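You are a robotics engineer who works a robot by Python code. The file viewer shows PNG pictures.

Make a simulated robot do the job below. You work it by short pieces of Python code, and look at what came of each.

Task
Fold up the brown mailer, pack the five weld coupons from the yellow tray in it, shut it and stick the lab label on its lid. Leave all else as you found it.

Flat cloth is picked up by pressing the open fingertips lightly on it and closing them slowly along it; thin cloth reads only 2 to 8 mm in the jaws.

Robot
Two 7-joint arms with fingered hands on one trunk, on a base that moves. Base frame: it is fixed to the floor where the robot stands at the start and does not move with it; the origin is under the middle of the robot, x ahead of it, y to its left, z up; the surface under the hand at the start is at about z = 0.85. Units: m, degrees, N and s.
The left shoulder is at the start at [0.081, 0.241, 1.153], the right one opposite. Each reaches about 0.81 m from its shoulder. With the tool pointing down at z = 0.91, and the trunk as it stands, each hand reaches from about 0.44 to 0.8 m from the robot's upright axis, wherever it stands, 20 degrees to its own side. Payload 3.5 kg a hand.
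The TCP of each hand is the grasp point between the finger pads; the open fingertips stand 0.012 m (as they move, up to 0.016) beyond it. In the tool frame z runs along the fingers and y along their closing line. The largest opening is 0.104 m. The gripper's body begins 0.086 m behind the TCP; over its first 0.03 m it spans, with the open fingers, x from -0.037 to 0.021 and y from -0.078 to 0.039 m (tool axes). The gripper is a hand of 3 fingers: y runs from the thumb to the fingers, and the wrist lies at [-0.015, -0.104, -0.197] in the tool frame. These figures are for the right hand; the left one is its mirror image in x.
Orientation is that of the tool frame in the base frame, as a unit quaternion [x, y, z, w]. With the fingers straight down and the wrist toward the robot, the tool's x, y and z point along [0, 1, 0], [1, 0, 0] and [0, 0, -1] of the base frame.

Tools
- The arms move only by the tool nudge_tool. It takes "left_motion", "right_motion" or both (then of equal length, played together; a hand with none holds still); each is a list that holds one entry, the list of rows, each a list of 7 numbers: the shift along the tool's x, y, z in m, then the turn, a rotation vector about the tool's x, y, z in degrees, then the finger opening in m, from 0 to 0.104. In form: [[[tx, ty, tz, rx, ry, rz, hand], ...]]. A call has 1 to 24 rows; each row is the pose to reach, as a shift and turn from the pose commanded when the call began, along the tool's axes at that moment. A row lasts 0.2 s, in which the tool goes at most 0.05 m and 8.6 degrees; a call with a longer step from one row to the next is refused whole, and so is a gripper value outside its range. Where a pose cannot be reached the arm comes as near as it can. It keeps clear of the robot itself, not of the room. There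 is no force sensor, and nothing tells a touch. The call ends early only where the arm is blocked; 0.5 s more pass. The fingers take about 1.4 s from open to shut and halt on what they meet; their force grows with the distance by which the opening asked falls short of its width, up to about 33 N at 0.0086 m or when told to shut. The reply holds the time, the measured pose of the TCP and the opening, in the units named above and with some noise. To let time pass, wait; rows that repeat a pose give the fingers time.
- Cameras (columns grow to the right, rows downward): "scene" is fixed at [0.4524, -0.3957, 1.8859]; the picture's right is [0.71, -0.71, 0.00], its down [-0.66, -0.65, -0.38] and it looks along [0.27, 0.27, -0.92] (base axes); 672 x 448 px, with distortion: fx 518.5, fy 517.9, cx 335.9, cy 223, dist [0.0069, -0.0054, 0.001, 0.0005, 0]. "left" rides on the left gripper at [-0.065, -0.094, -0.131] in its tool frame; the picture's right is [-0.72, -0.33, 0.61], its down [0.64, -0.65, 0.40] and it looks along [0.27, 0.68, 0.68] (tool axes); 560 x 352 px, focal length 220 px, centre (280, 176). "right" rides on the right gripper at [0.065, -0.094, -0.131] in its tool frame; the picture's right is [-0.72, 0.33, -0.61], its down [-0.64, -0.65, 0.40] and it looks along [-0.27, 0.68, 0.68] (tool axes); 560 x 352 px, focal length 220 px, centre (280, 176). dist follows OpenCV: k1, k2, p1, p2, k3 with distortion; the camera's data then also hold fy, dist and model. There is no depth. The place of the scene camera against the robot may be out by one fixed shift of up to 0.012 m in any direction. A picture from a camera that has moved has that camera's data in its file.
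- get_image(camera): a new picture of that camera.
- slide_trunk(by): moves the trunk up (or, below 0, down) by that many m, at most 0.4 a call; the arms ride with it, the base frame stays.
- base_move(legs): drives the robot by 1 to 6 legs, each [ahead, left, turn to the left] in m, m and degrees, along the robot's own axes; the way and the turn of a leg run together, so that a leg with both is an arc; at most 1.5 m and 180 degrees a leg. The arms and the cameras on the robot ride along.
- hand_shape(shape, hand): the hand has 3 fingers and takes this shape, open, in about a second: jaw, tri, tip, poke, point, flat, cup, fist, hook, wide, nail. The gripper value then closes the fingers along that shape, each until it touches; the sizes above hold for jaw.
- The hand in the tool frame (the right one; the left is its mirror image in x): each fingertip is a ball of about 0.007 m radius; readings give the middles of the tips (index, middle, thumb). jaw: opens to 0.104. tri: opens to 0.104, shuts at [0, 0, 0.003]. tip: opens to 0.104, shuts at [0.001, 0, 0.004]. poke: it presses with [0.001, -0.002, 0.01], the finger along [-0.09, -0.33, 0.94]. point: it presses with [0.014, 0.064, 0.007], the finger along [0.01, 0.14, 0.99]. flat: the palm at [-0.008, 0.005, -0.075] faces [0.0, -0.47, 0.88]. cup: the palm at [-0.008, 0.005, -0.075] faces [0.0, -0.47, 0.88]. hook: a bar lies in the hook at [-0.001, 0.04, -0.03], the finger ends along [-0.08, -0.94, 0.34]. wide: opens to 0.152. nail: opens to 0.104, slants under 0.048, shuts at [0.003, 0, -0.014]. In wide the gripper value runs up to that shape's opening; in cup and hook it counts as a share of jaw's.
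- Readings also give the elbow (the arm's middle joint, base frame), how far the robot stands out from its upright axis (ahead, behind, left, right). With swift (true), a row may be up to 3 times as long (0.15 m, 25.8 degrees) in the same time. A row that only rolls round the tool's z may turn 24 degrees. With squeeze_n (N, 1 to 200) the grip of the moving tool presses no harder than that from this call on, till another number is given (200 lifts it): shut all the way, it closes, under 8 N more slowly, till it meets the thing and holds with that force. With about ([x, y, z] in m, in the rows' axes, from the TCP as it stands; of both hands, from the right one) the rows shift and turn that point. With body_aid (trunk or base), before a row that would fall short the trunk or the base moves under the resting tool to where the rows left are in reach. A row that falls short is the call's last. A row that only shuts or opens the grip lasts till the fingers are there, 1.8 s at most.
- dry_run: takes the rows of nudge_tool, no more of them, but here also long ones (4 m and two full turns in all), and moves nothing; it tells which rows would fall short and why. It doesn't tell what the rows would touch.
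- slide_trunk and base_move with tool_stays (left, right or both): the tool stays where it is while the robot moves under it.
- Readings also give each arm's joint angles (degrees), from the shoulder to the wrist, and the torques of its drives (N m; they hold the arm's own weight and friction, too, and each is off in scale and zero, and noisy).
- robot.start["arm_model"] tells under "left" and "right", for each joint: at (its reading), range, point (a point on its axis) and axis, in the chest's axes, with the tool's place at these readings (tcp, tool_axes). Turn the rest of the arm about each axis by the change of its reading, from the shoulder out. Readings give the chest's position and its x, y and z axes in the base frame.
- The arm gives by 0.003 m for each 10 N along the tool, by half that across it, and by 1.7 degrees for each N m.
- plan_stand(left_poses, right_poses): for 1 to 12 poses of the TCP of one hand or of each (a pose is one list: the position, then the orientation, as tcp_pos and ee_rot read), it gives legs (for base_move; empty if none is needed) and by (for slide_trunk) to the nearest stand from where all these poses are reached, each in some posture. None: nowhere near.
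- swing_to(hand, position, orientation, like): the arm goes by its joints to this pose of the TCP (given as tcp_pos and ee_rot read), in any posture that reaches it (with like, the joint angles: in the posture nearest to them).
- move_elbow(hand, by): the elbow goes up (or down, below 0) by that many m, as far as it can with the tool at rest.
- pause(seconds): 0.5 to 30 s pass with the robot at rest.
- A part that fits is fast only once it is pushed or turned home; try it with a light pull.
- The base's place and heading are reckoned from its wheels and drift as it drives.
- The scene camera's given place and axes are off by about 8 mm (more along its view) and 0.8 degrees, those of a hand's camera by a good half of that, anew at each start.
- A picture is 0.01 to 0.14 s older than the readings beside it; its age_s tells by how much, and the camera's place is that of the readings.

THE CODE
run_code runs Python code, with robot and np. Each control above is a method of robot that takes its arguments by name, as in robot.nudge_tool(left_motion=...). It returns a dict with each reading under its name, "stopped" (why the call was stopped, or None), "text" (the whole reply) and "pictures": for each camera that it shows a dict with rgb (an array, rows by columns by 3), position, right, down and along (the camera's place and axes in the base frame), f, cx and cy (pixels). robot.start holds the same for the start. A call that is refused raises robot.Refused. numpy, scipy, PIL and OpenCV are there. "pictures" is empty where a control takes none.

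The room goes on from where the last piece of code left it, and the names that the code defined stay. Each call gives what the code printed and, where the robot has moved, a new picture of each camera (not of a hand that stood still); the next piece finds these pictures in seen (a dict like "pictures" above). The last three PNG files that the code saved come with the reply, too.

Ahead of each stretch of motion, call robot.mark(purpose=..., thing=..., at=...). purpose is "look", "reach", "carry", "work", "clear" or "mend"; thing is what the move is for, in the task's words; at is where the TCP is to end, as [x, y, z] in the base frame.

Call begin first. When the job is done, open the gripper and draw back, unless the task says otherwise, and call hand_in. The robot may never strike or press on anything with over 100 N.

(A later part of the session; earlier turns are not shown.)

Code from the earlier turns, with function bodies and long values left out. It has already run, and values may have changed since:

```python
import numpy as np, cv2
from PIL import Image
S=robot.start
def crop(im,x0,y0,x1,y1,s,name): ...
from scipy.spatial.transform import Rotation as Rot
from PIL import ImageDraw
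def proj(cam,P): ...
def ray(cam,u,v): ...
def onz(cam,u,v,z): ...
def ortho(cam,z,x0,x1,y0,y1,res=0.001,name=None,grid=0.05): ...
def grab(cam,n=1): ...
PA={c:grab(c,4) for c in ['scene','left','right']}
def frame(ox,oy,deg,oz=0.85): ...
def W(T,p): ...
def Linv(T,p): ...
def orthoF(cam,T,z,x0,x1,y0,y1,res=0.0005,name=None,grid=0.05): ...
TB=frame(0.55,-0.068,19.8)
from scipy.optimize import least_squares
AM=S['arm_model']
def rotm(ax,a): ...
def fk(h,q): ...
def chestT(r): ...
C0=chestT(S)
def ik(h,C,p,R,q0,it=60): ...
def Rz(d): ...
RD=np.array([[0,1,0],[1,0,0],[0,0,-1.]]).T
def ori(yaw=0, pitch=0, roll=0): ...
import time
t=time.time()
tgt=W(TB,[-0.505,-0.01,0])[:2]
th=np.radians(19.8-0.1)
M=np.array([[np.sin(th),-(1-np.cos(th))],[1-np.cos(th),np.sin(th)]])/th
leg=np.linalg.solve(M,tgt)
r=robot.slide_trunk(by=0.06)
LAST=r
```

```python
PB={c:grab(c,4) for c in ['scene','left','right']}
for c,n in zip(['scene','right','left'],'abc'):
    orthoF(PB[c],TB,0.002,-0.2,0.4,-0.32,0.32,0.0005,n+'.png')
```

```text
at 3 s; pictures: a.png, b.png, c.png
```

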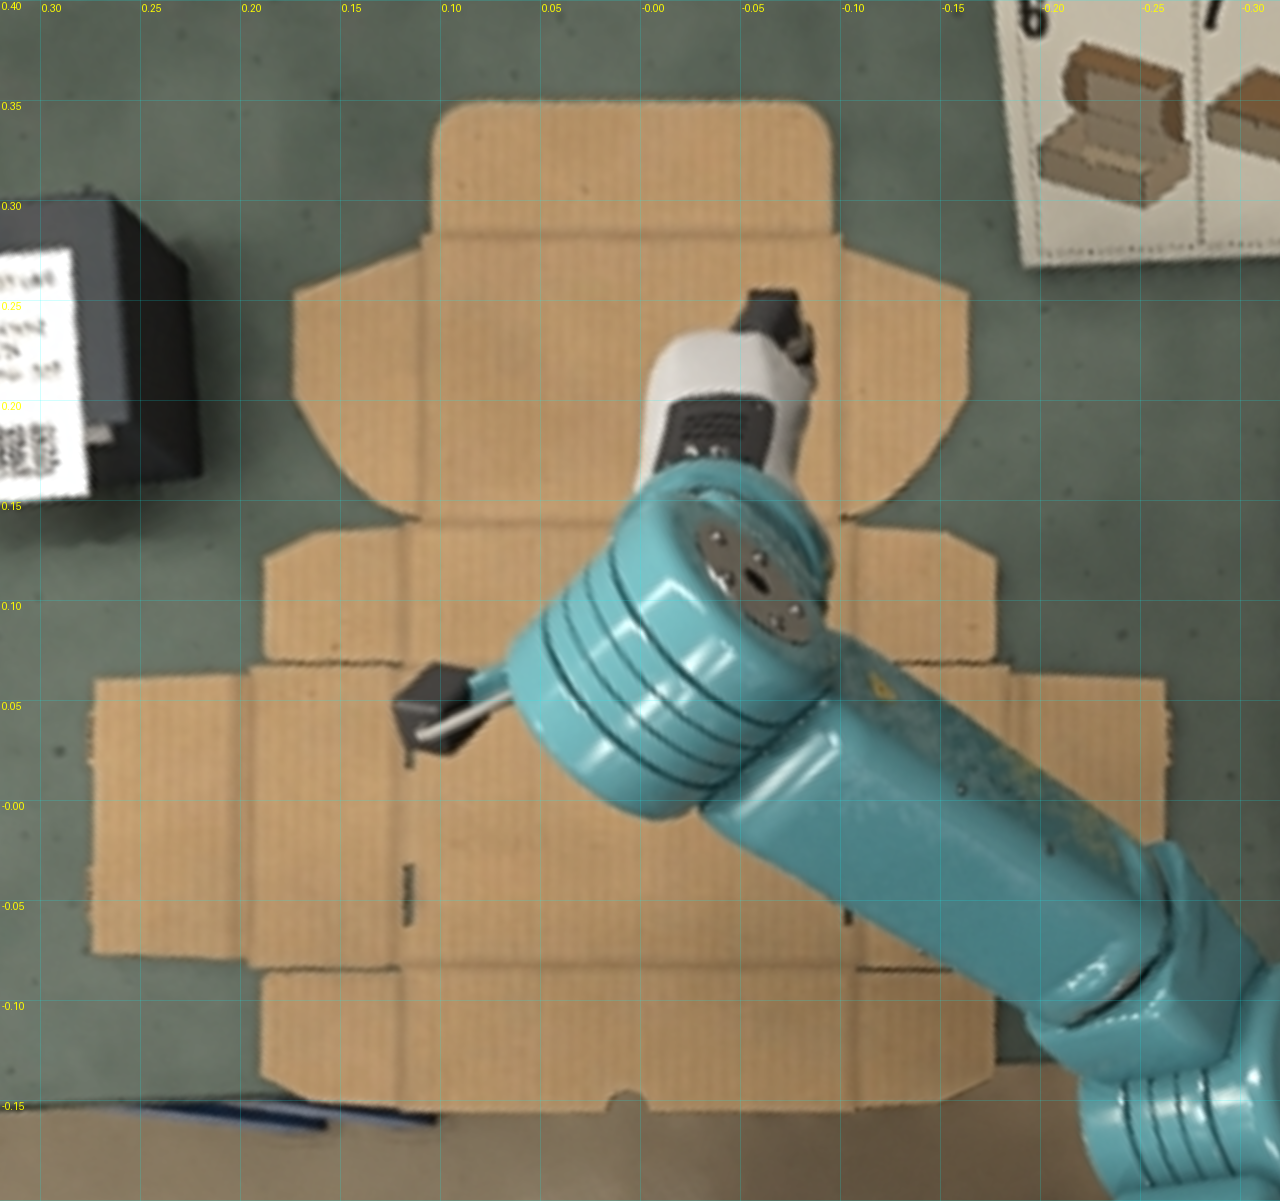

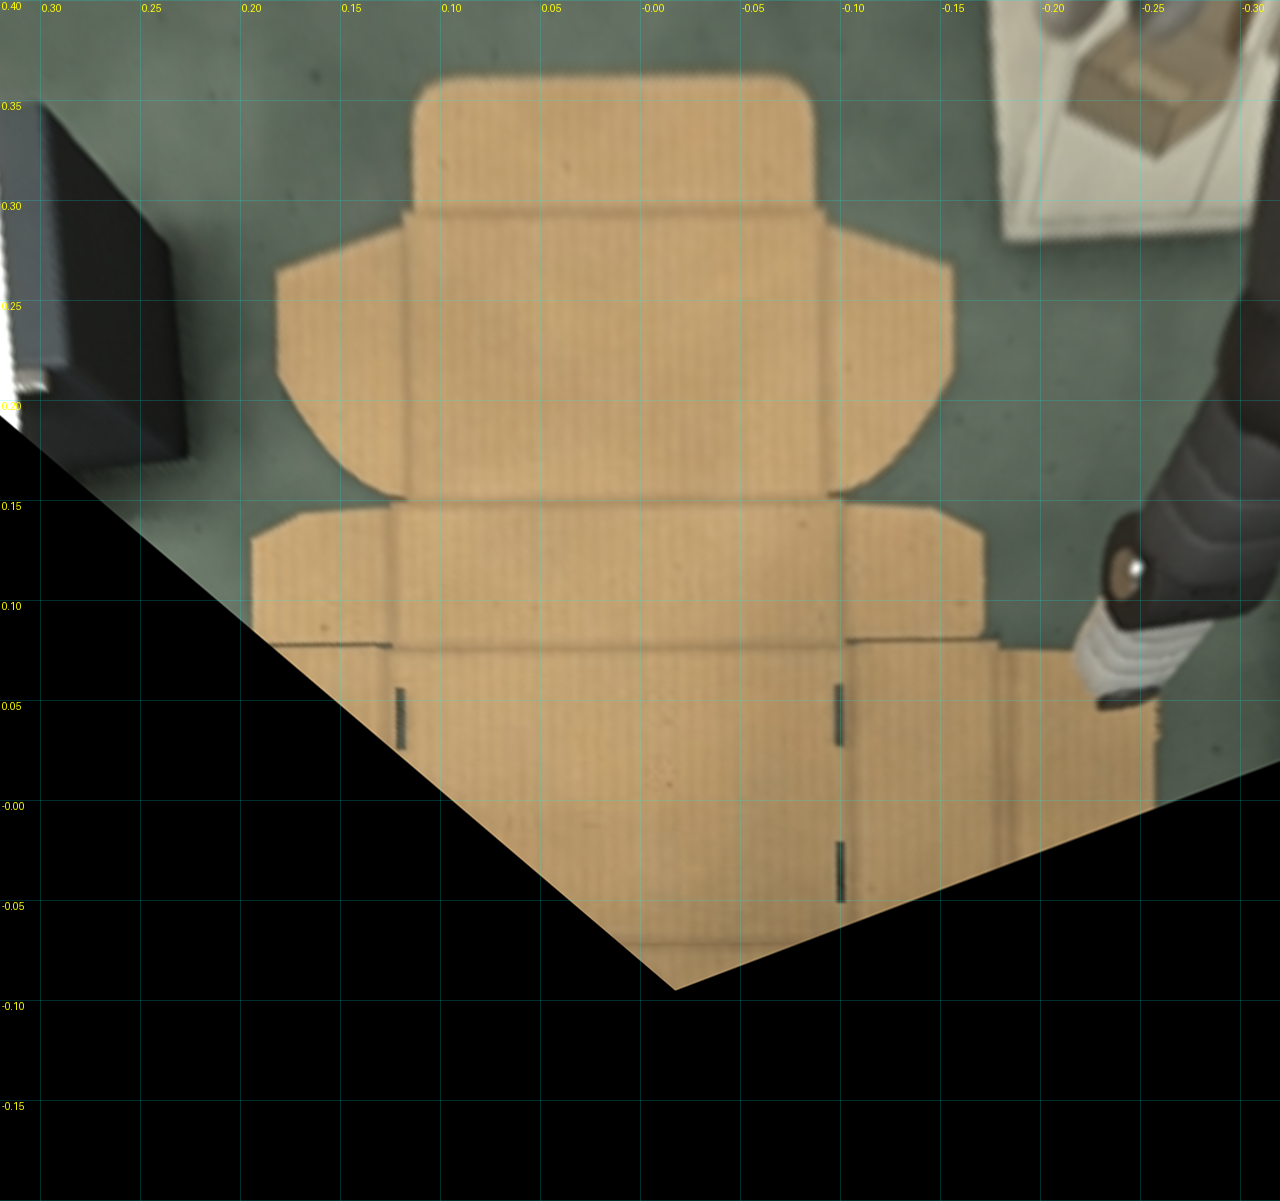

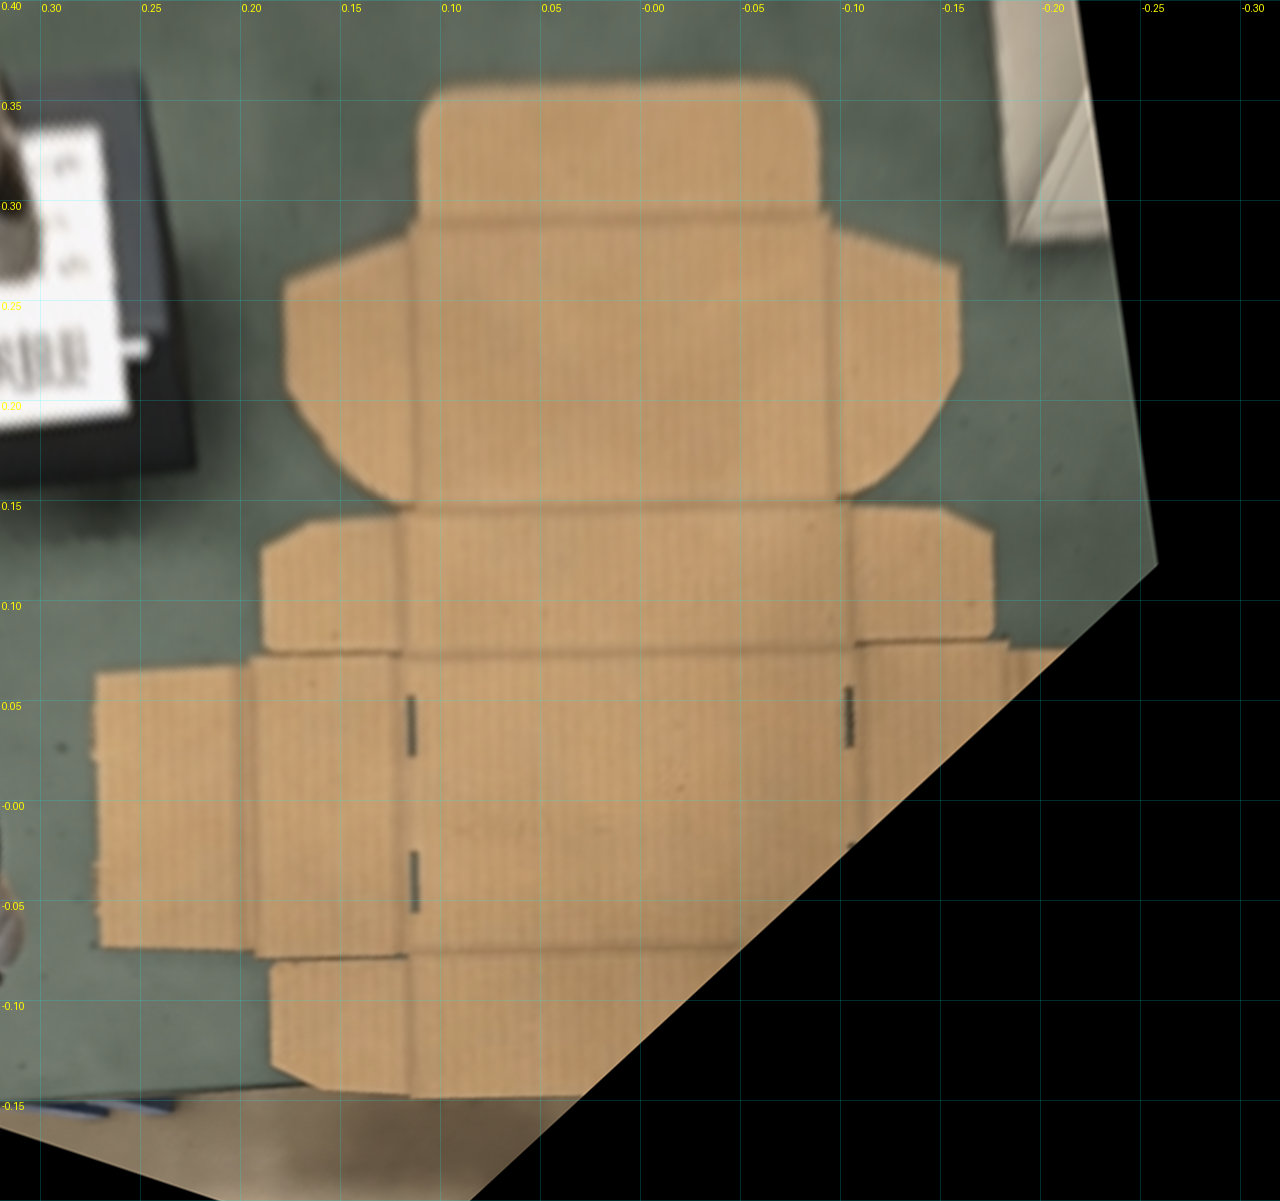

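```python
TH=0.0025
def mir(pl): return [(a,-b) for a,b in pl]
ear=[(0.0765,0.112),(0.0765,0.179),(0.080,0.1825),(0.129,0.1825),(0.142,0.156),(0.144,0.112)]
dust=[(0.149,0.105),(0.151,0.118),(0.158,0.132),(0.170,0.146),(0.19,0.159),(0.210,0.169),(0.262,0.169),(0.285,0.105)]
PAN={ # name:(parent,hinge point,axis,outline)
 'base':(None,None,None,[(-0.074,-0.1145),(-0.074,0.1145),(0.074,0.1145),(0.074,-0.1145)]),
 'front':('base',(-0.074,0),(0,1,0),[(-0.074,-0.112),(-0.074,0.112),(-0.147,0.112),(-0.147,0.01),(-0.140,0.007),(-0.137,0),(-0.140,-0.007),(-0.147,-0.01),(-0.147,-0.112)]),
 'back':('base',(0.074,0),(0,-1,0),[(0.074,-0.112),(0.074,0.112),(0.147,0.112),(0.147,-0.112)]),
 'lid':('back',(0.147,0),(0,-1,0),[(0.147,-0.105),(0.147,0.105),(0.291,0.105),(0.291,-0.105)]),
 'tuck':('lid',(0.291,0),(0,-1,0),[(0.291,-0.1),(0.291,0.1),(0.339,0.1),(0.353,0.094),(0.359,0.08),(0.359,-0.08),(0.353,-0.094),(0.339,-0.1)])}
for s,n in [(1,'L'),(-1,'R')]:
    f=(lambda p:p) if s>0 else mir
    PAN['fe'+n]=('front',(0,s*0.112),(s,0,0),f([(-a,b) for a,b in ear]))
    PAN['be'+n]=('back',(0,s*0.112),(s,0,0),f(ear))
    PAN['du'+n]=('lid',(0,s*0.105),(s,0,0),f(dust))
    PAN['out'+n]=('base',(0,s*0.1145),(s,0,0),f([(-0.0755,0.1145),(0.0755,0.1145),(0.0755,0.188),(-0.0755,0.188)]))
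    PAN['st'+n]=('out'+n,(0,s*0.188),(s,0,0),f([(-0.0715,0.188),(0.0715,0.188),(0.0715,0.195),(-0.0715,0.195)]))
    PAN['in'+n]=('st'+n,(0,s*0.195),(s,0,0),f([(-0.0715,0.195),(0.0715,0.195),(0.0685,0.266),(0.053,0.266),(0.052,0.2685),(0.026,0.2685),(0.025,0.266),(-0.025,0.266),(-0.026,0.2685),(-0.052,0.2685),(-0.053,0.266),(-0.0685,0.266)]))
def panT(ang):
    Ts={}
    for n,(par,hp,ax,_) in PAN.items():
        if par is None: Ts[n]=np.eye(4); continue
        R=rotm(ax,np.radians(ang.get(n,0))); p=np.array([hp[0],hp[1],TH/2]); T=np.eye(4); T[:3,:3]=R; T[:3,3]=p-R@p
        Ts[n]=Ts[par]@T
    return Ts
def ppt(ang,n,a,b,off=0.0):
    return W(panT(ang)[n],[a,b,TH/2+off])
def overlay(cam,T,ang,s=2.5,box=None,name=None,extra=None,only=None):
    im=np.asarray(cam['rgb']); 
    if box is None: box=(0,0,im.shape[1],im.shape[0])
    x0,y0,x1,y1=box
    I=Image.fromarray(im[y0:y1,x0:x1]).resize((int((x1-x0)*s),int((y1-y0)*s)),Image.BICUBIC); D=ImageDraw.Draw(I,'RGBA')
    cv=lambda uv:((uv[0]-x0+0.5)*s-0.5,(uv[1]-y0+0.5)*s-0.5)
    if ang is not None:
        Ts=panT(ang)
        for n,(par,hp,ax,pl) in PAN.items():
            if only and n not in only: continue
            P=np.array([(a,b,TH/2) for a,b in pl+pl[:1]])
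            P=np.concatenate([np.linspace(P[i],P[i+1],6) for i in range(len(P)-1)])
            uv=proj(cam,W(T@Ts[n],P))
            for i in range(len(uv)-1):
                if np.abs(uv[i]).max()<3000 and np.abs(uv[i+1]).max()<3000: D.line([cv(uv[i]),cv(uv[i+1])],fill=(255,0,0,150))
    if extra is not None:
        for p in extra:
            u,v=cv(proj(cam,p)); D.ellipse([u-2,v-2,u+2,v+2],fill=(0,255,0,255))
    for u in range((x0//50+1)*50,x1,50): D.text((cv((u,0))[0],0),'|'+str(u),fill=(255,255,0))
    for v in range((y0//50+1)*50,y1,50): D.text((0,cv((0,v))[1]-5),'-'+str(v),fill=(255,255,0))
    if name: I.save(name)
    return I
def pose(r,h):
    T=np.eye(4); T[:3,:3]=Rot.from_quat(r[h+'_ee_rot']).as_matrix(); T[:3,3]=r[h+'_tcp_pos']; return T
# finger outline in the tool frame from the right camera
Tr=pose(LAST,'right'); c=PB['right']
def onx(c,Tr,u,v,x):
    o=Linv(Tr,c['position']); d=ray(c,u,v)@Tr[:3,:3]; return o+d*(x-o[0])/d[0]
print(Linv(Tr,c['position']))
overlay(c,TB,None,4,(210,100,560,352),'a.png',extra=W(Tr,LAST['right_fingertips']))
overlay(PB['left'],TB,None,4,(0,100,350,352),'b.png',extra=W(pose(LAST,'left'),LAST['left_fingertips']))
overlay(PB['scene'],TB,None,7,(0,140,140,290),'c.png',extra=W(pose(LAST,'left'),LAST['left_fingertips']))
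```

```text
[ 0.06565028 -0.09356909 -0.13232055]
at 3 s; pictures: a.png, b.png, c.png
```

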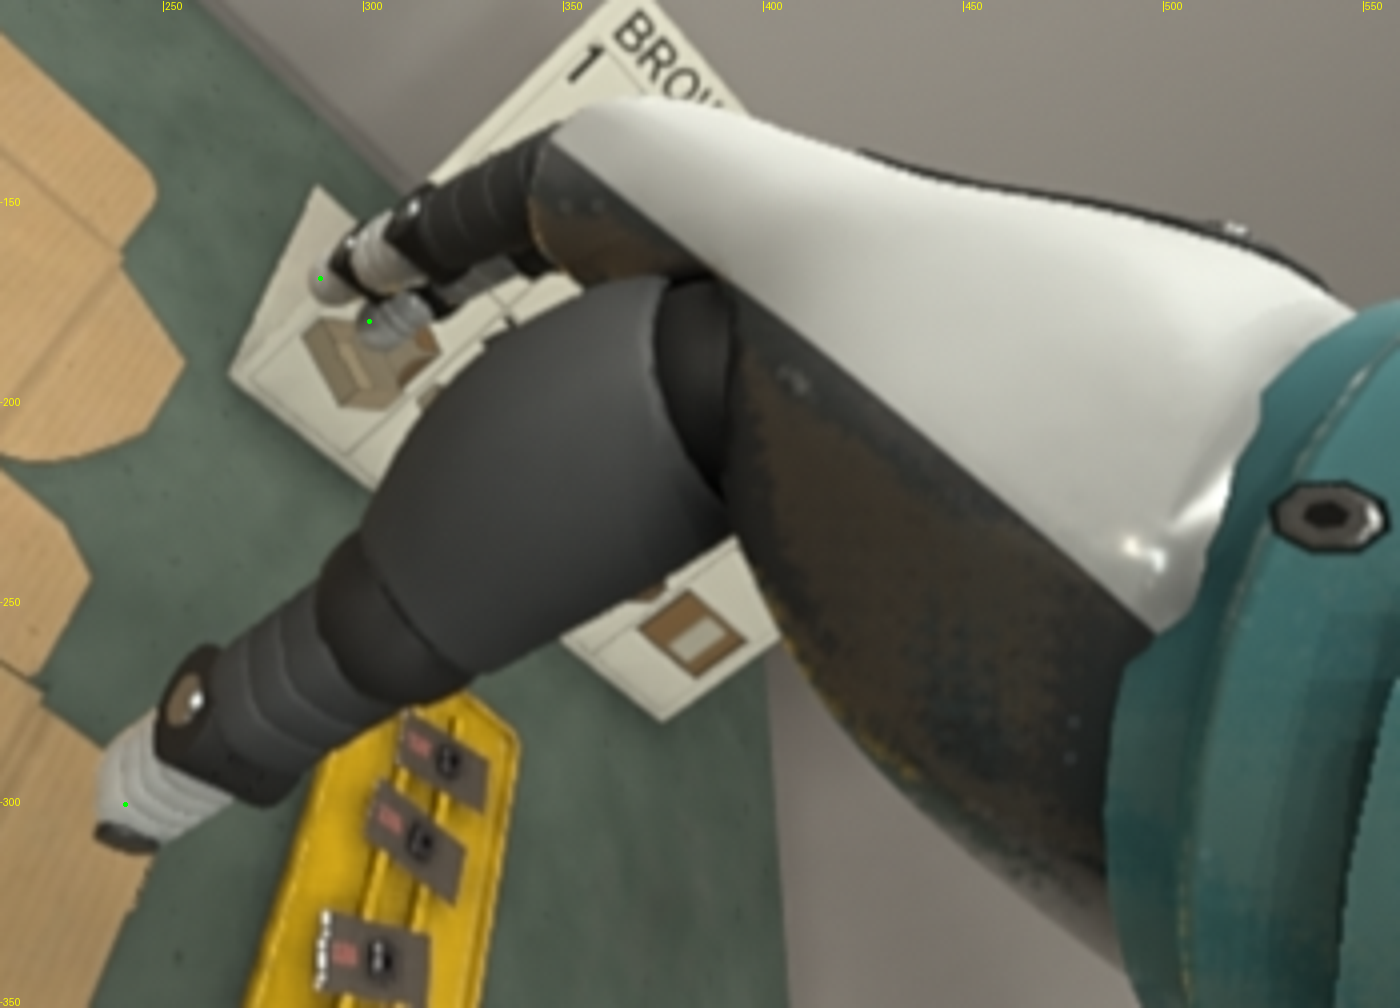

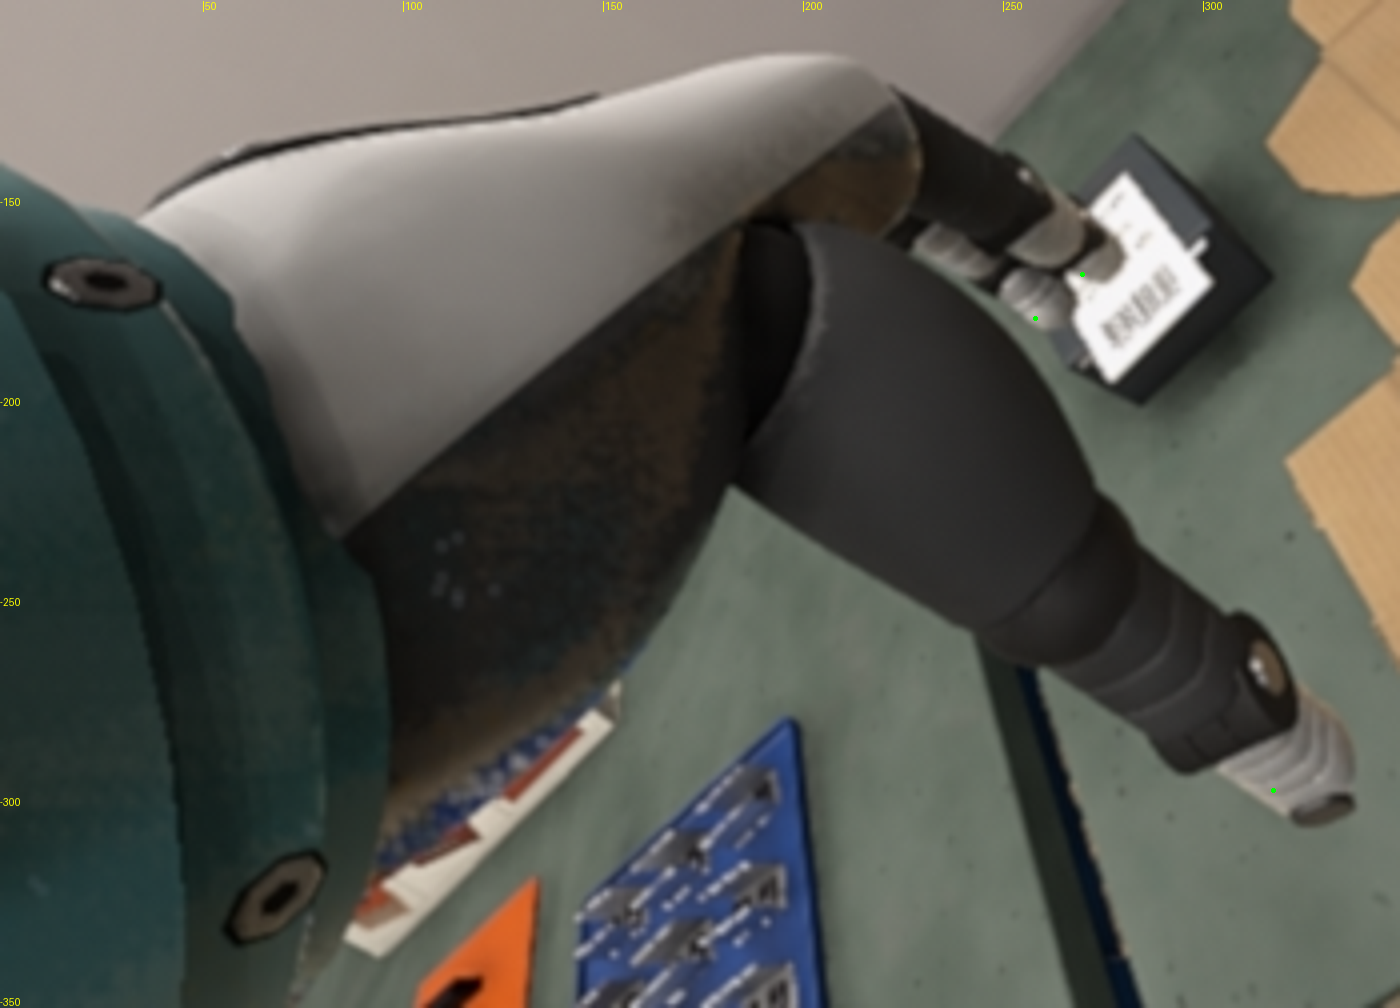

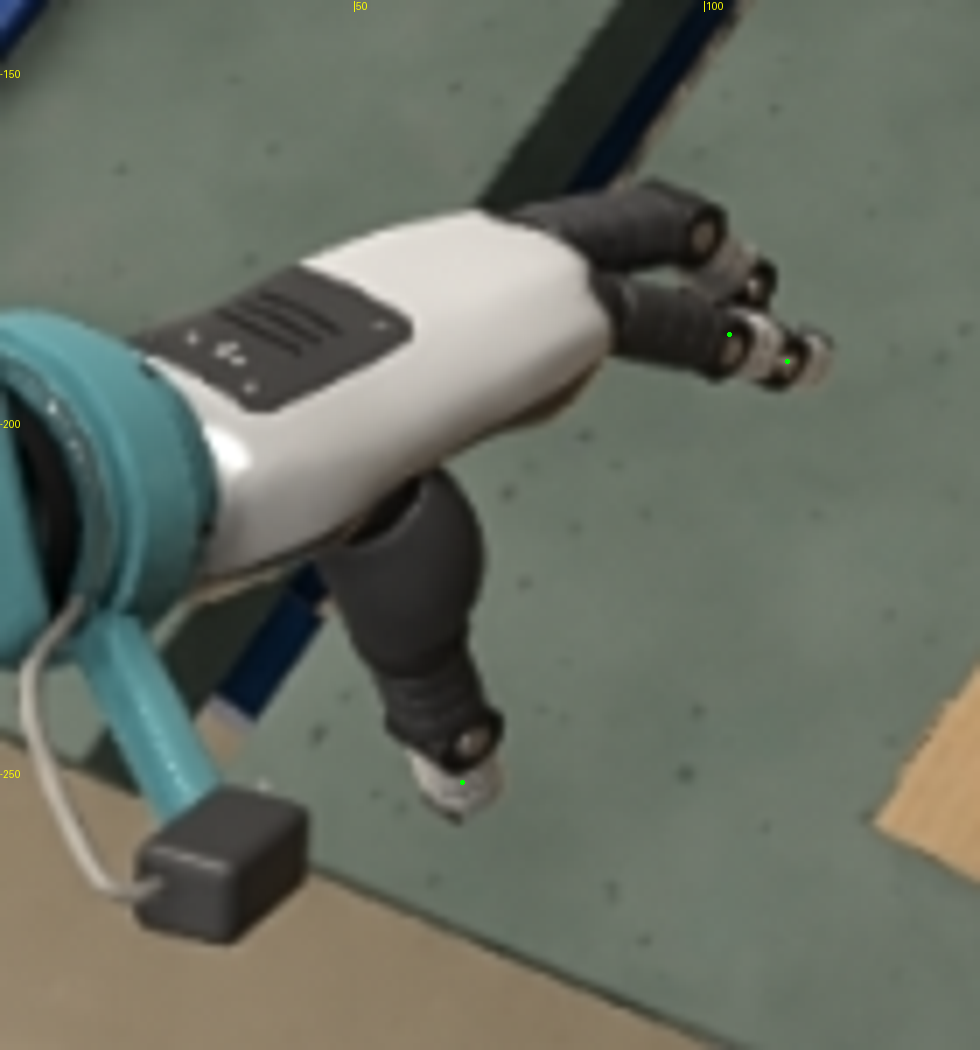

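```python
from scipy.spatial.transform import Slerp
TB=TB@frame(0.001,0.008,0.5,0)
CMD={h:pose(LAST,h) for h in ['left','right']}; WID={'left':0.104,'right':0.104}
def PO(p,yaw=0,pitch=0,roll=0,T=None):
    T=TB if T is None else T
    M=np.eye(4); M[:3,:3]=T[:3,:3]@ori(yaw,pitch,roll); M[:3,3]=W(T,p); return M
def POt(p,tip,yaw=0,pitch=0,roll=0,T=None):
    M=PO(p,yaw,pitch,roll,T); M[:3,3]-=M[:3,:3]@np.asarray(tip,float); return M
def interp(A,B,t):
    M=np.eye(4); M[:3,3]=A[:3,3]*(1-t)+B[:3,3]*t
    M[:3,:3]=A[:3,:3]@Rot.from_rotvec(Rot.from_matrix(A[:3,:3].T@B[:3,:3]).as_rotvec()*t).as_matrix(); return M
def dist(A,B): return np.linalg.norm(A[:3,3]-B[:3,3]),np.degrees(Rot.from_matrix(A[:3,:3].T@B[:3,:3]).magnitude())
def path(h,keys,v=0.04,start=None,w0=None):
    # keys: (pose,width[,step]) ; returns list of (pose,width)
    out=[]; A=CMD[h] if start is None else start; w=WID[h] if w0 is None else w0
    for k in keys:
        B,w2=k[0],(w if k[1] is None else k[1]); vv=k[2] if len(k)>2 else v
        d,a=dist(A,B); n=max(1,int(np.ceil(max(d/vv,a/8.3)-1e-6)))
        for i in range(1,n+1): out.append((interp(A,B,i/n),w+(w2-w)*i/n))
        A,w=B,w2
    return out
def stretch(h,pl,n):
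    if len(pl)==n: return pl
    full=[(CMD[h],WID[h])]+pl; out=[]
    for i in range(1,n+1):
        t=i*len(pl)/n; k=min(int(np.floor(t+1e-9)),len(pl)-1); f=t-k
        out.append((interp(full[k][0],full[k+1][0],f),full[k][1]*(1-f)+full[k+1][1]*f))
    return out
def rows(h,pl):
    A=CMD[h]; o=[]
    for M,w in pl:
        t=A[:3,:3].T@(M[:3,3]-A[:3,3]); rv=np.degrees(Rot.from_matrix(A[:3,:3].T@M[:3,:3]).as_rotvec())
        o.append([float(x) for x in list(t)+list(rv)+[w]])
    return [o]
def rep(r):
    print('t',r['clock'],'stopped',r['stopped'])
    for h in ['left','right']:
        M=pose(r,h); e=(M[:3,3]-CMD[h][:3,3])@TB[:3,:3]
        print(' ',h,'box',np.round(Linv(TB,M[:3,3]),4),'err mm',np.round(e*1000,1),'deg',round(dist(M,CMD[h])[1],1),'w',r[h+'_gripper_width'],r[h+'_shape'],'q',r[h+'_joint angles'])
        print('     tips',r[h+'_fingertips'],'tq',r[h+'_joint torques'],'elbow',np.round(Linv(TB,r[h+'_elbow']),3))
    extra=[l for l in r['text'].split('\n') if not any(l.startswith(k) for k in ['clock','left_','right_','trunk','robot x','stands','chest'])]
    if extra: print('  TEXT:',extra)
HIST=[]
def go(left=None,right=None,dry=False,pad=False,**kw):
    global LAST
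    P={h:p for h,p in [('left',left),('right',right)] if p}
    n=max(len(p) for p in P.values())
    P={h:(p+[p[-1]]*(n-len(p)) if pad else stretch(h,p,n)) for h,p in P.items()}
    if dry:
        m=min(n,24); idx=np.unique(np.round(np.linspace(0,n-1,m)).astype(int))
        r=robot.dry_run(**{h+'_motion':rows(h,[p[i] for i in idx]) for h,p in P.items()}); print(n,'rows;',r['text']); return r
    k=int(np.ceil(n/24)); cuts=np.round(np.linspace(0,n,k+1)).astype(int)
    for a,b in zip(cuts[:-1],cuts[1:]):
        r=robot.nudge_tool(**{h+'_motion':rows(h,p[a:b]) for h,p in P.items()},**kw)
        for h,p in P.items(): CMD[h],WID[h]=p[b-1][0].copy(),p[b-1][1]
        LAST=r; HIST.append(r)
        if r['stopped']: break
    rep(r); return r
def mark(purpose,thing,M): robot.mark(purpose=purpose,thing=thing,at=[round(float(v),4) for v in M[:3,3]])
HL=PO([0.008,0.058,0.045],-90)
FR=PO([-0.135,-0.045,0.05],20,15)
pl=path('left',[(HL,0.0)]); pr=path('right',[(FR,0.04)])
go(pl,pr,dry=True)
```

```text
11 rows; every row is in reach
left fingertips at the last pose, as now bent (base frame): [[0.549, -0.059, 0.894], [0.566, -0.055, 0.893], [0.514, 0.052, 0.895]]
right fingertips at the last pose, as now bent (base frame): [[0.476, -0.107, 0.913], [0.488, -0.119, 0.913], [0.393, -0.185, 0.884]]
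at 3 s; pictures: scene
```

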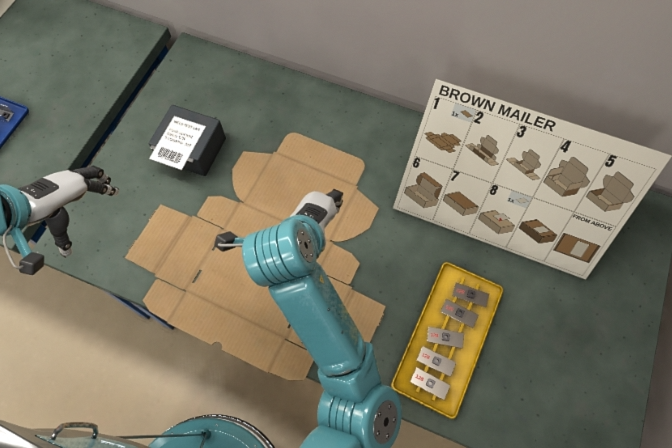

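```python
mark('reach','brown mailer',FR)
r=robot.hand_shape(shape='nail',hand='right'); print(r['right_fingertips'],r['right_gripper_width'])
r=go(pl,pr)
PC={c:grab(c,3) for c in ['scene','left','right']}; RC=r
overlay(PC['left'],TB,{},2.5,None,'a.png',extra=np.r_[W(pose(r,'left'),r['left_fingertips']),W(pose(r,'right'),r['right_fingertips'])])
overlay(PC['right'],TB,{},2.5,None,'b.png',extra=np.r_[W(pose(r,'left'),r['left_fingertips']),W(pose(r,'right'),r['right_fingertips'])])
```

```text
[[-0.0007, 0.0584, 0.0024], [-0.0088, -0.0027, -0.0428], [-0.0005, -0.0601, 0.0011]] 0.0978
t 7.1 stopped None
  left box [0.0068 0.0584 0.0486] err mm [-1.2  0.4  3.6] deg 0.3 w 0.0 jaw q [63.4, 24.5, -58.1, 78.9, 84.5, -73.3, -49.6]
     tips [[-0.0055, 0.0064, 0.0047], [0.0107, 0.0083, 0.0045], [-0.0001, -0.0097, 0.0029]] tq [12.88, 0.08, 5.3, 2.95, 0.32, 0.35, -0.06] elbow [-0.2    0.334  0.223]
  right box [-0.1366 -0.0449  0.0502] err mm [-1.6  0.1  0.2] deg 0.1 w 0.0378 nail q [41.1, 30.3, -77.2, 137.5, -6.2, -89.7, 64.4]
     tips [[0.0016, 0.0224, -0.0148], [-0.0088, -0.0044, -0.0495], [0.0019, -0.0245, -0.0151]] tq [9.21, 0.48, 4.22, 6.11, -0.72, 0.54, 0.25] elbow [-0.279 -0.379  0.14 ]
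  TEXT: ["left joints allow a turn about the tool's z of: [60.0, -130.0]", "right joints allow a turn about the tool's z of: [10.0, -300.0]"]
at 7 s; pictures: scene, right, left, a.png, b.png
```

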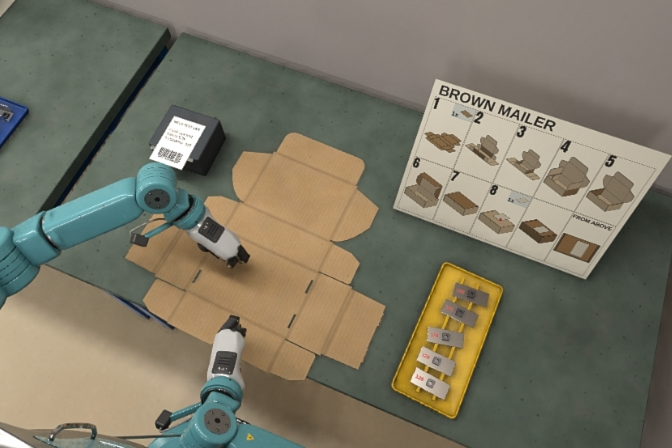

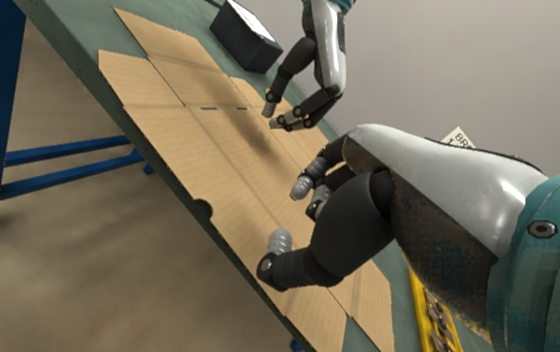

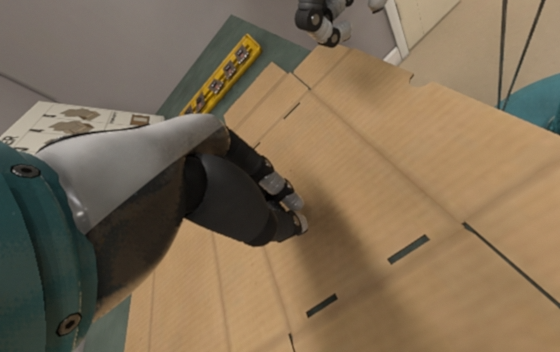

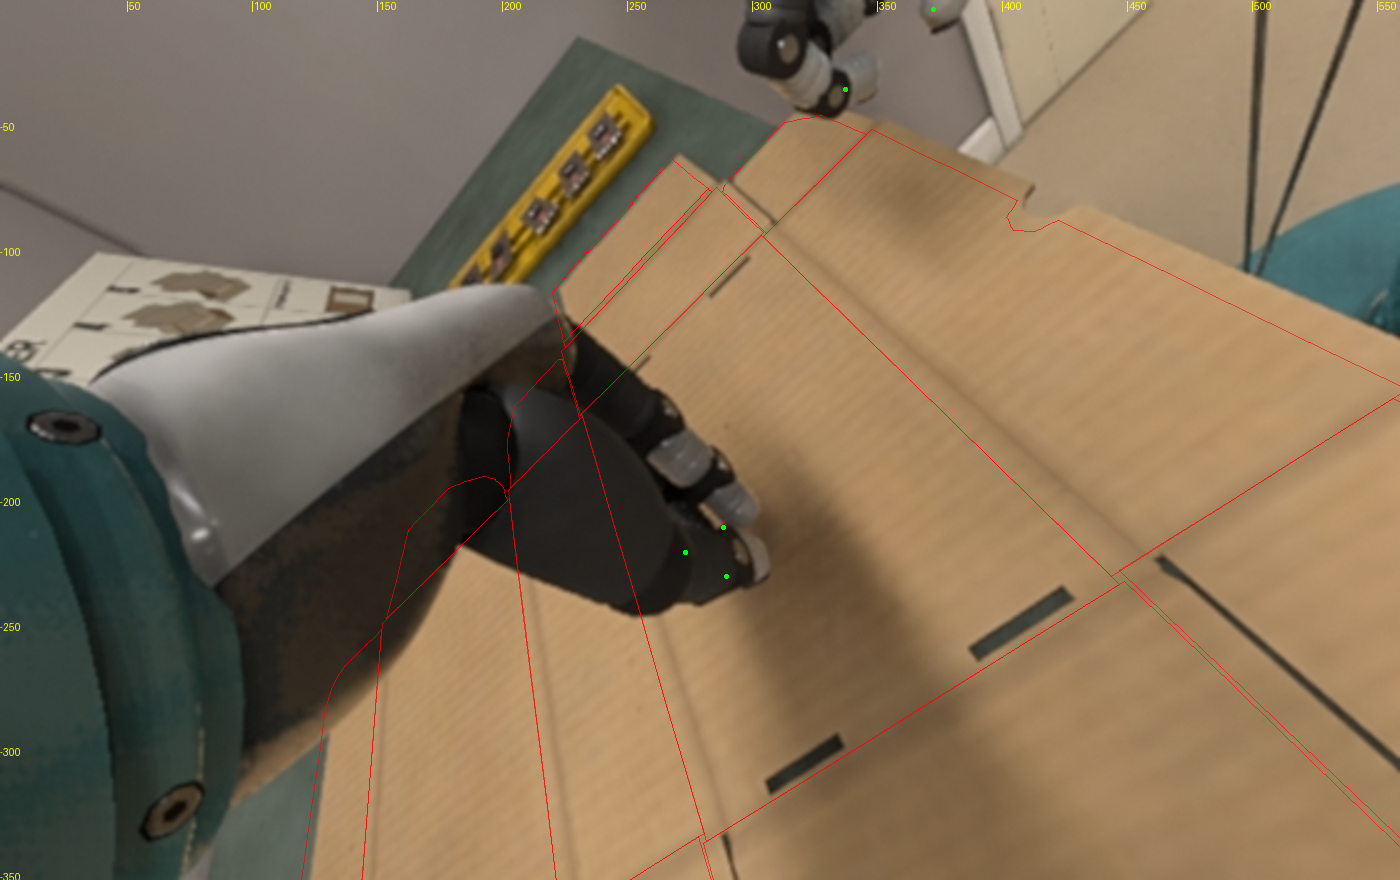

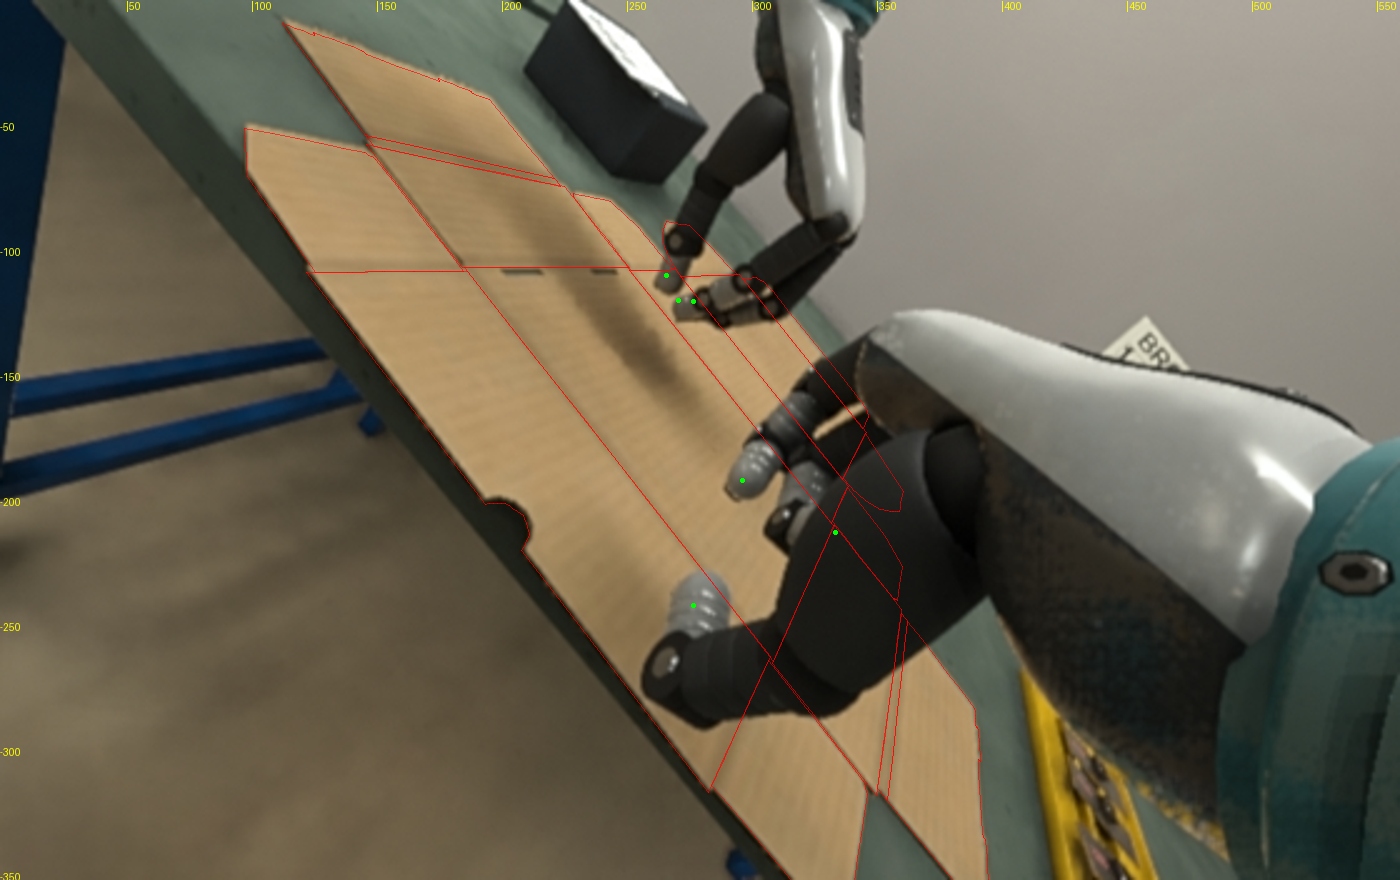

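```python
from scipy.ndimage import map_coordinates
def camfix(c,x):
    c=dict(c); R=np.array([c['right'],c['down'],c['along']]).T
    U,_,Vt=np.linalg.svd(R); R=U@Vt
    c['position']=c['position']+R@x[:3]; R=R@Rot.from_rotvec(x[3:6]).as_matrix()
    c['right'],c['down'],c['along']=R.T; return c
# straight outer edges: (a0,b0,a1,b1,dimension id, outward normal)
ED=[]
for s in (1,-1):
    ED+=[((-0.02,s*0.266),(0.02,s*0.266),0,(0,s)),((0.056,s*0.266),(0.066,s*0.266),0,(0,s)),((-0.056,s*0.266),(-0.066,s*0.266),0,(0,s)),
         ((0.085,s*0.1825),(0.125,s*0.1825),1,(0,s)),((-0.085,s*0.1825),(-0.125,s*0.1825),1,(0,s)),
         ((0.215,s*0.169),(0.258,s*0.169),2,(0,s)),((0.298,s*0.1),(0.335,s*0.1),3,(0,s)),
         ((0.0712,s*0.2),(0.0687,s*0.26),4,(1,0)),((-0.0712,s*0.2),(-0.0687,s*0.26),4,(-1,0)),
         ((-0.147,s*0.02),(-0.147,s*0.105),6,(-1,0))]
ED+=[((0.359,-0.075),(0.359,0.075),5,(1,0))]
EP=[];EN=[];EI=[]
for p,q,i,n in ED:
    k=max(2,int(np.hypot(p[0]-q[0],p[1]-q[1])/0.008))
    for t in np.linspace(0,1,k): EP.append(np.array(p)*(1-t)+np.array(q)*t); EN.append(n); EI.append(i)
EP=np.array(EP);EN=np.array(EN,float);EI=np.array(EI)
SL=np.array([(a,b) for a in(0.039,-0.039) for b in (0.1095,-0.1095)])
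views=[(PA,0,'left'),(PA,0,'right'),(PB,1,'left'),(PB,1,'right'),(PC,1,'left'),(PC,1,'right'),(PC,1,'scene')]
TB0=frame(0.55,-0.068,19.8); TB1=TB.copy()
def unpack(x):
    return {'left':x[0:6],'right':x[6:12],'scene':x[12:18]},[TB0@frame(x[18],x[19],np.degrees(x[20]),x[24]),TB1@frame(x[21],x[22],np.degrees(x[23]),x[24])],x[25:32],x[32:34]
def epts(c,T,dd):
    P=EP+EN*dd[EI][:,None]; cl=Linv(T,c['position'])
    z=np.where(((cl[:2]-P)*EN).sum(1)>0,0,TH)
    P3=np.c_[P,z]; uv=proj(c,W(T,P3)); tg=proj(c,W(T,P3+np.c_[-EN[:,1],EN[:,0],0*z]*0.002))-uv; o=proj(c,W(T,P3+np.c_[EN,0*z]*0.002))-uv
    n=np.c_[-tg[:,1],tg[:,0]]; n/=np.linalg.norm(n,axis=1)[:,None]+1e-9; n*=np.sign((n*o).sum(1))[:,None]; return uv,n
def measure(x,rad):
    cx,Ts,dd,sl=unpack(x); obs=[]
    for P,k,h in views:
        c=camfix(P[h],cx[h]); im=c['rgb'].astype(float); uv,n=epts(c,Ts[k],dd); ts=np.arange(-rad,rad+.01,0.25); ok=[];pts=[]
        for i in range(len(uv)):
            q=uv[i]+ts[:,None]*n[i]
            if q.min()<1 or q[:,0].max()>im.shape[1]-2 or q[:,1].max()>im.shape[0]-2: continue
            pr=np.stack([map_coordinates(im[...,j],[q[:,1],q[:,0]],order=1) for j in range(3)],1)
            a,b=pr[:4].mean(0),pr[-4:].mean(0)
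            if not(a[0]>a[1]+18 and a[1]>a[2]+18 and b[1]>b[0]+2 and b[1]-b[0]<30 and b[1]>b[2]): continue
            f=(pr[:,0]-b[0])/(a[0]-b[0]); j=np.where((f[:-1]>=.5)&(f[1:]<.5))[0]
            if len(j)!=1: continue
            j=j[0]; t=ts[j]+0.25*(f[j]-.5)/(f[j]-f[j+1]); ok.append(i); pts.append(uv[i]+t*n[i])
        sp=[]
        su=proj(c,W(Ts[k],np.c_[SL+np.sign(SL)*sl,np.full(4,TH/2)]))
        br=im[...,0]-im[...,2]
        m=((br<22)&(im[...,1]>=im[...,2])&(im[...,0]<125)).astype(np.uint8); nl,lab,st,ce=cv2.connectedComponentsWithStats(m)
        for i in range(4):
            d=np.linalg.norm(ce-su[i],axis=1); d[(st[:,4]>400)|(st[:,4]<5)]=1e9; j=d.argmin()
            if d[j]<rad+3 and st[j,0]>0 and st[j,1]+st[j,3]<im.shape[0]: sp.append((i,ce[j]))
        obs.append((np.array(ok,int),np.array(pts).reshape(-1,2),sp))
    return obs
pri=np.r_[[.003]*3,[.007]*3,[.003]*3,[.007]*3,[.012]*3,[.014]*3,[.02,.02,.05]*2,.005,[.001]*7,.001,.001]
def res(x,obs):
    cx,Ts,dd,sl=unpack(x); o=[x/pri]
    for (P,k,h),(ok,pts,sp) in zip(views,obs):
        c=camfix(P[h],cx[h]); uv,n=epts(c,Ts[k],dd)
        if len(ok): o.append(((uv[ok]-pts)*n[ok]).sum(1)/1.2)
        su=proj(c,W(Ts[k],np.c_[SL+np.sign(SL)*sl,np.full(4,TH/2)]))
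        for i,p in sp: o.append((su[i]-p)/0.6)
    # own fingertips
    for h,P,r,pp in [('right',PB,RB,[(292.5,170),(305,181),(243.5,302)]),('left',PB,RB,[(274.5,165),(261.5,176.5),(328.5,297)])]:
        c=camfix(P[h],cx[h]); o.append((proj(c,W(pose(r,h),r[h+'_fingertips']))-np.array(pp)).ravel()/2.0)
    return np.concatenate(o)
RB={'right_ee_rot':[0.567,0.824,-0.001,0.0],'right_tcp_pos':[0.6398,-0.1522,1.1075],'right_fingertips':S['right_fingertips'],'left_ee_rot':[0.567,0.823,-0.001,-0.001],'left_tcp_pos':[0.4004,0.1089,1.127],'left_fingertips':S['left_fingertips']}
x=np.zeros(34); x[12:15]=np.array([PC['scene'][k] for k in('right','down','along')])@(TB[:3,:3]@[0.009,0.002,0])
for rad in (8,6,4,4):
    obs=measure(x,rad); so=least_squares(res,x,args=(obs,),x_scale=pri,loss='soft_l1'); x=so.x
    print([(len(o[0]),len(o[2])) for o in obs],np.sqrt(np.mean(so.fun**2)))
sd=np.sqrt(np.diag(np.linalg.inv(so.jac.T@so.jac)))
np.set_printoptions(suppress=True,linewidth=160)
print(np.round(x*1000,1)); print(np.round(sd*1000,1))
```

```text
[(61, 0), (59, 2), (73, 0), (49, 2), (26, 0), (61, 0), (79, 0)] 0.3829708796288522
[(65, 0), (60, 2), (72, 0), (49, 2), (28, 2), (66, 0), (81, 0)] 0.34513088057618907
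[(66, 0), (60, 2), (72, 0), (49, 2), (29, 2), (63, 0), (82, 0)] 0.3476085329791893
[(66, 0), (60, 2), (72, 0), (49, 2), (29, 2), (62, 0), (82, 0)] 0.3478788188863212
[ -4.4   4.5  -1.8   1.5  -3.    1.3  -2.6  -0.4  -4.2   3.1   2.3  -7.6  -3.7   1.9   2.1  12.1  -0.7 -18.4  -1.1   5.5   7.7  -2.4   2.9   8.6   1.3   1.
  -0.1  -0.4   0.1  -0.2   0.6  -0.1   0.2  -0. ]
[1.  0.9 1.  2.4 2.2 2.1 1.1 0.9 0.9 2.4 2.3 1.9 7.3 7.2 3.1 6.3 6.4 3.6 0.6 0.6 2.9 0.5 0.6 2.8 1.1 0.5 0.3 0.4 0.4 0.3 0.7 0.5 0.2 0.4]
at 7 s; pictures: none, as the robot has not moved
```

```python
CX,Ts,dd,sl=unpack(x); TB=Ts[1].copy(); TB_flat=TB.copy(); print(TB)
def G(cam,n=3): return camfix(grab(cam,n),CX[cam])
PCc={h:camfix(PC[h],CX[h]) for h in PC}
ex=np.r_[W(pose(RC,'left'),RC['left_fingertips']),W(pose(RC,'right'),RC['right_fingertips'])]
overlay(PCc['right'],TB,{},5,(220,0,420,300),'a.png',extra=ex)
overlay(PCc['left'],TB,{},2.5,None,'b.png',extra=ex)
overlay(PCc['scene'],TB,{},4,(110,110,400,400),'c.png',extra=ex)
Tl=pose(RC,'left'); Tr=pose(RC,'right')
print('left hand, jaw shut')
for n,(u,v,xx) in dict(thIP=(271,97,0),thMCP=(284,75,0),thbase=(307,43,0),iDIP=(281,118,-0.006),iPIP=(297,110,-0.006),iMCP=(333,92,-0.006),backtop=(343,50,0),wrist=(325,5,0.005)).items():
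    print(n,np.round(onx(PCc['right'],Tl,u,v,xx),4))
print('right hand nail .04')
for n,(u,v,xx) in dict(thtip=(279,232,0.002),thIP=(274,272,0.002),thMCP=(320,267,0.002),thbase=(385,195,0.002),inail=(291,198,0.002),iDIP=(308,178,0.003),iPIP=(325,158,0.004)).items():
    print(n,np.round(onx(PCc['right'],Tr,u,v,xx),4))
for n,(u,v,xx) in dict(iPIP=(311,18,0.004),iDIP=(331,38,0.003),itip=(345,31,0.002),thtip=(373,10,0.002)).items():
    print('L',n,np.round(onx(PCc['left'],Tr,u,v,xx),4))
```

```text
[[ 0.9348853  -0.35494996  0.          0.54499646]
 [ 0.35494996  0.9348853   0.         -0.05825694]
 [ 0.          0.          1.          0.85132477]
 [ 0.          0.          0.          1.        ]]
left hand, jaw shut
thIP [ 0.     -0.0213 -0.013 ]
thMCP [ 0.     -0.0283 -0.0448]
thbase [-0.     -0.0335 -0.0894]
iDIP [-0.006   0.0106 -0.0077]
iPIP [-0.006   0.0179 -0.0314]
iMCP [-0.006   0.0325 -0.0784]
backtop [ 0.      0.0037 -0.1138]
wrist [ 0.005  -0.0492 -0.1281]
right hand nail .04
thtip [ 0.002  -0.0152 -0.009 ]
thIP [ 0.002  -0.047  -0.0215]
thMCP [ 0.002  -0.0486 -0.058 ]
thbase [ 0.002  -0.0168 -0.09  ]
inail [ 0.002   0.0203 -0.0061]
iDIP [ 0.003   0.0354 -0.0221]
iPIP [ 0.004   0.0502 -0.038 ]
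L iPIP [ 0.004   0.0511 -0.0411]
L iDIP [ 0.003   0.0376 -0.0184]
L itip [ 0.002   0.0203 -0.0143]
L thtip [ 0.002  -0.0168 -0.0112]
at 7 s; pictures: a.png, b.png, c.png
```

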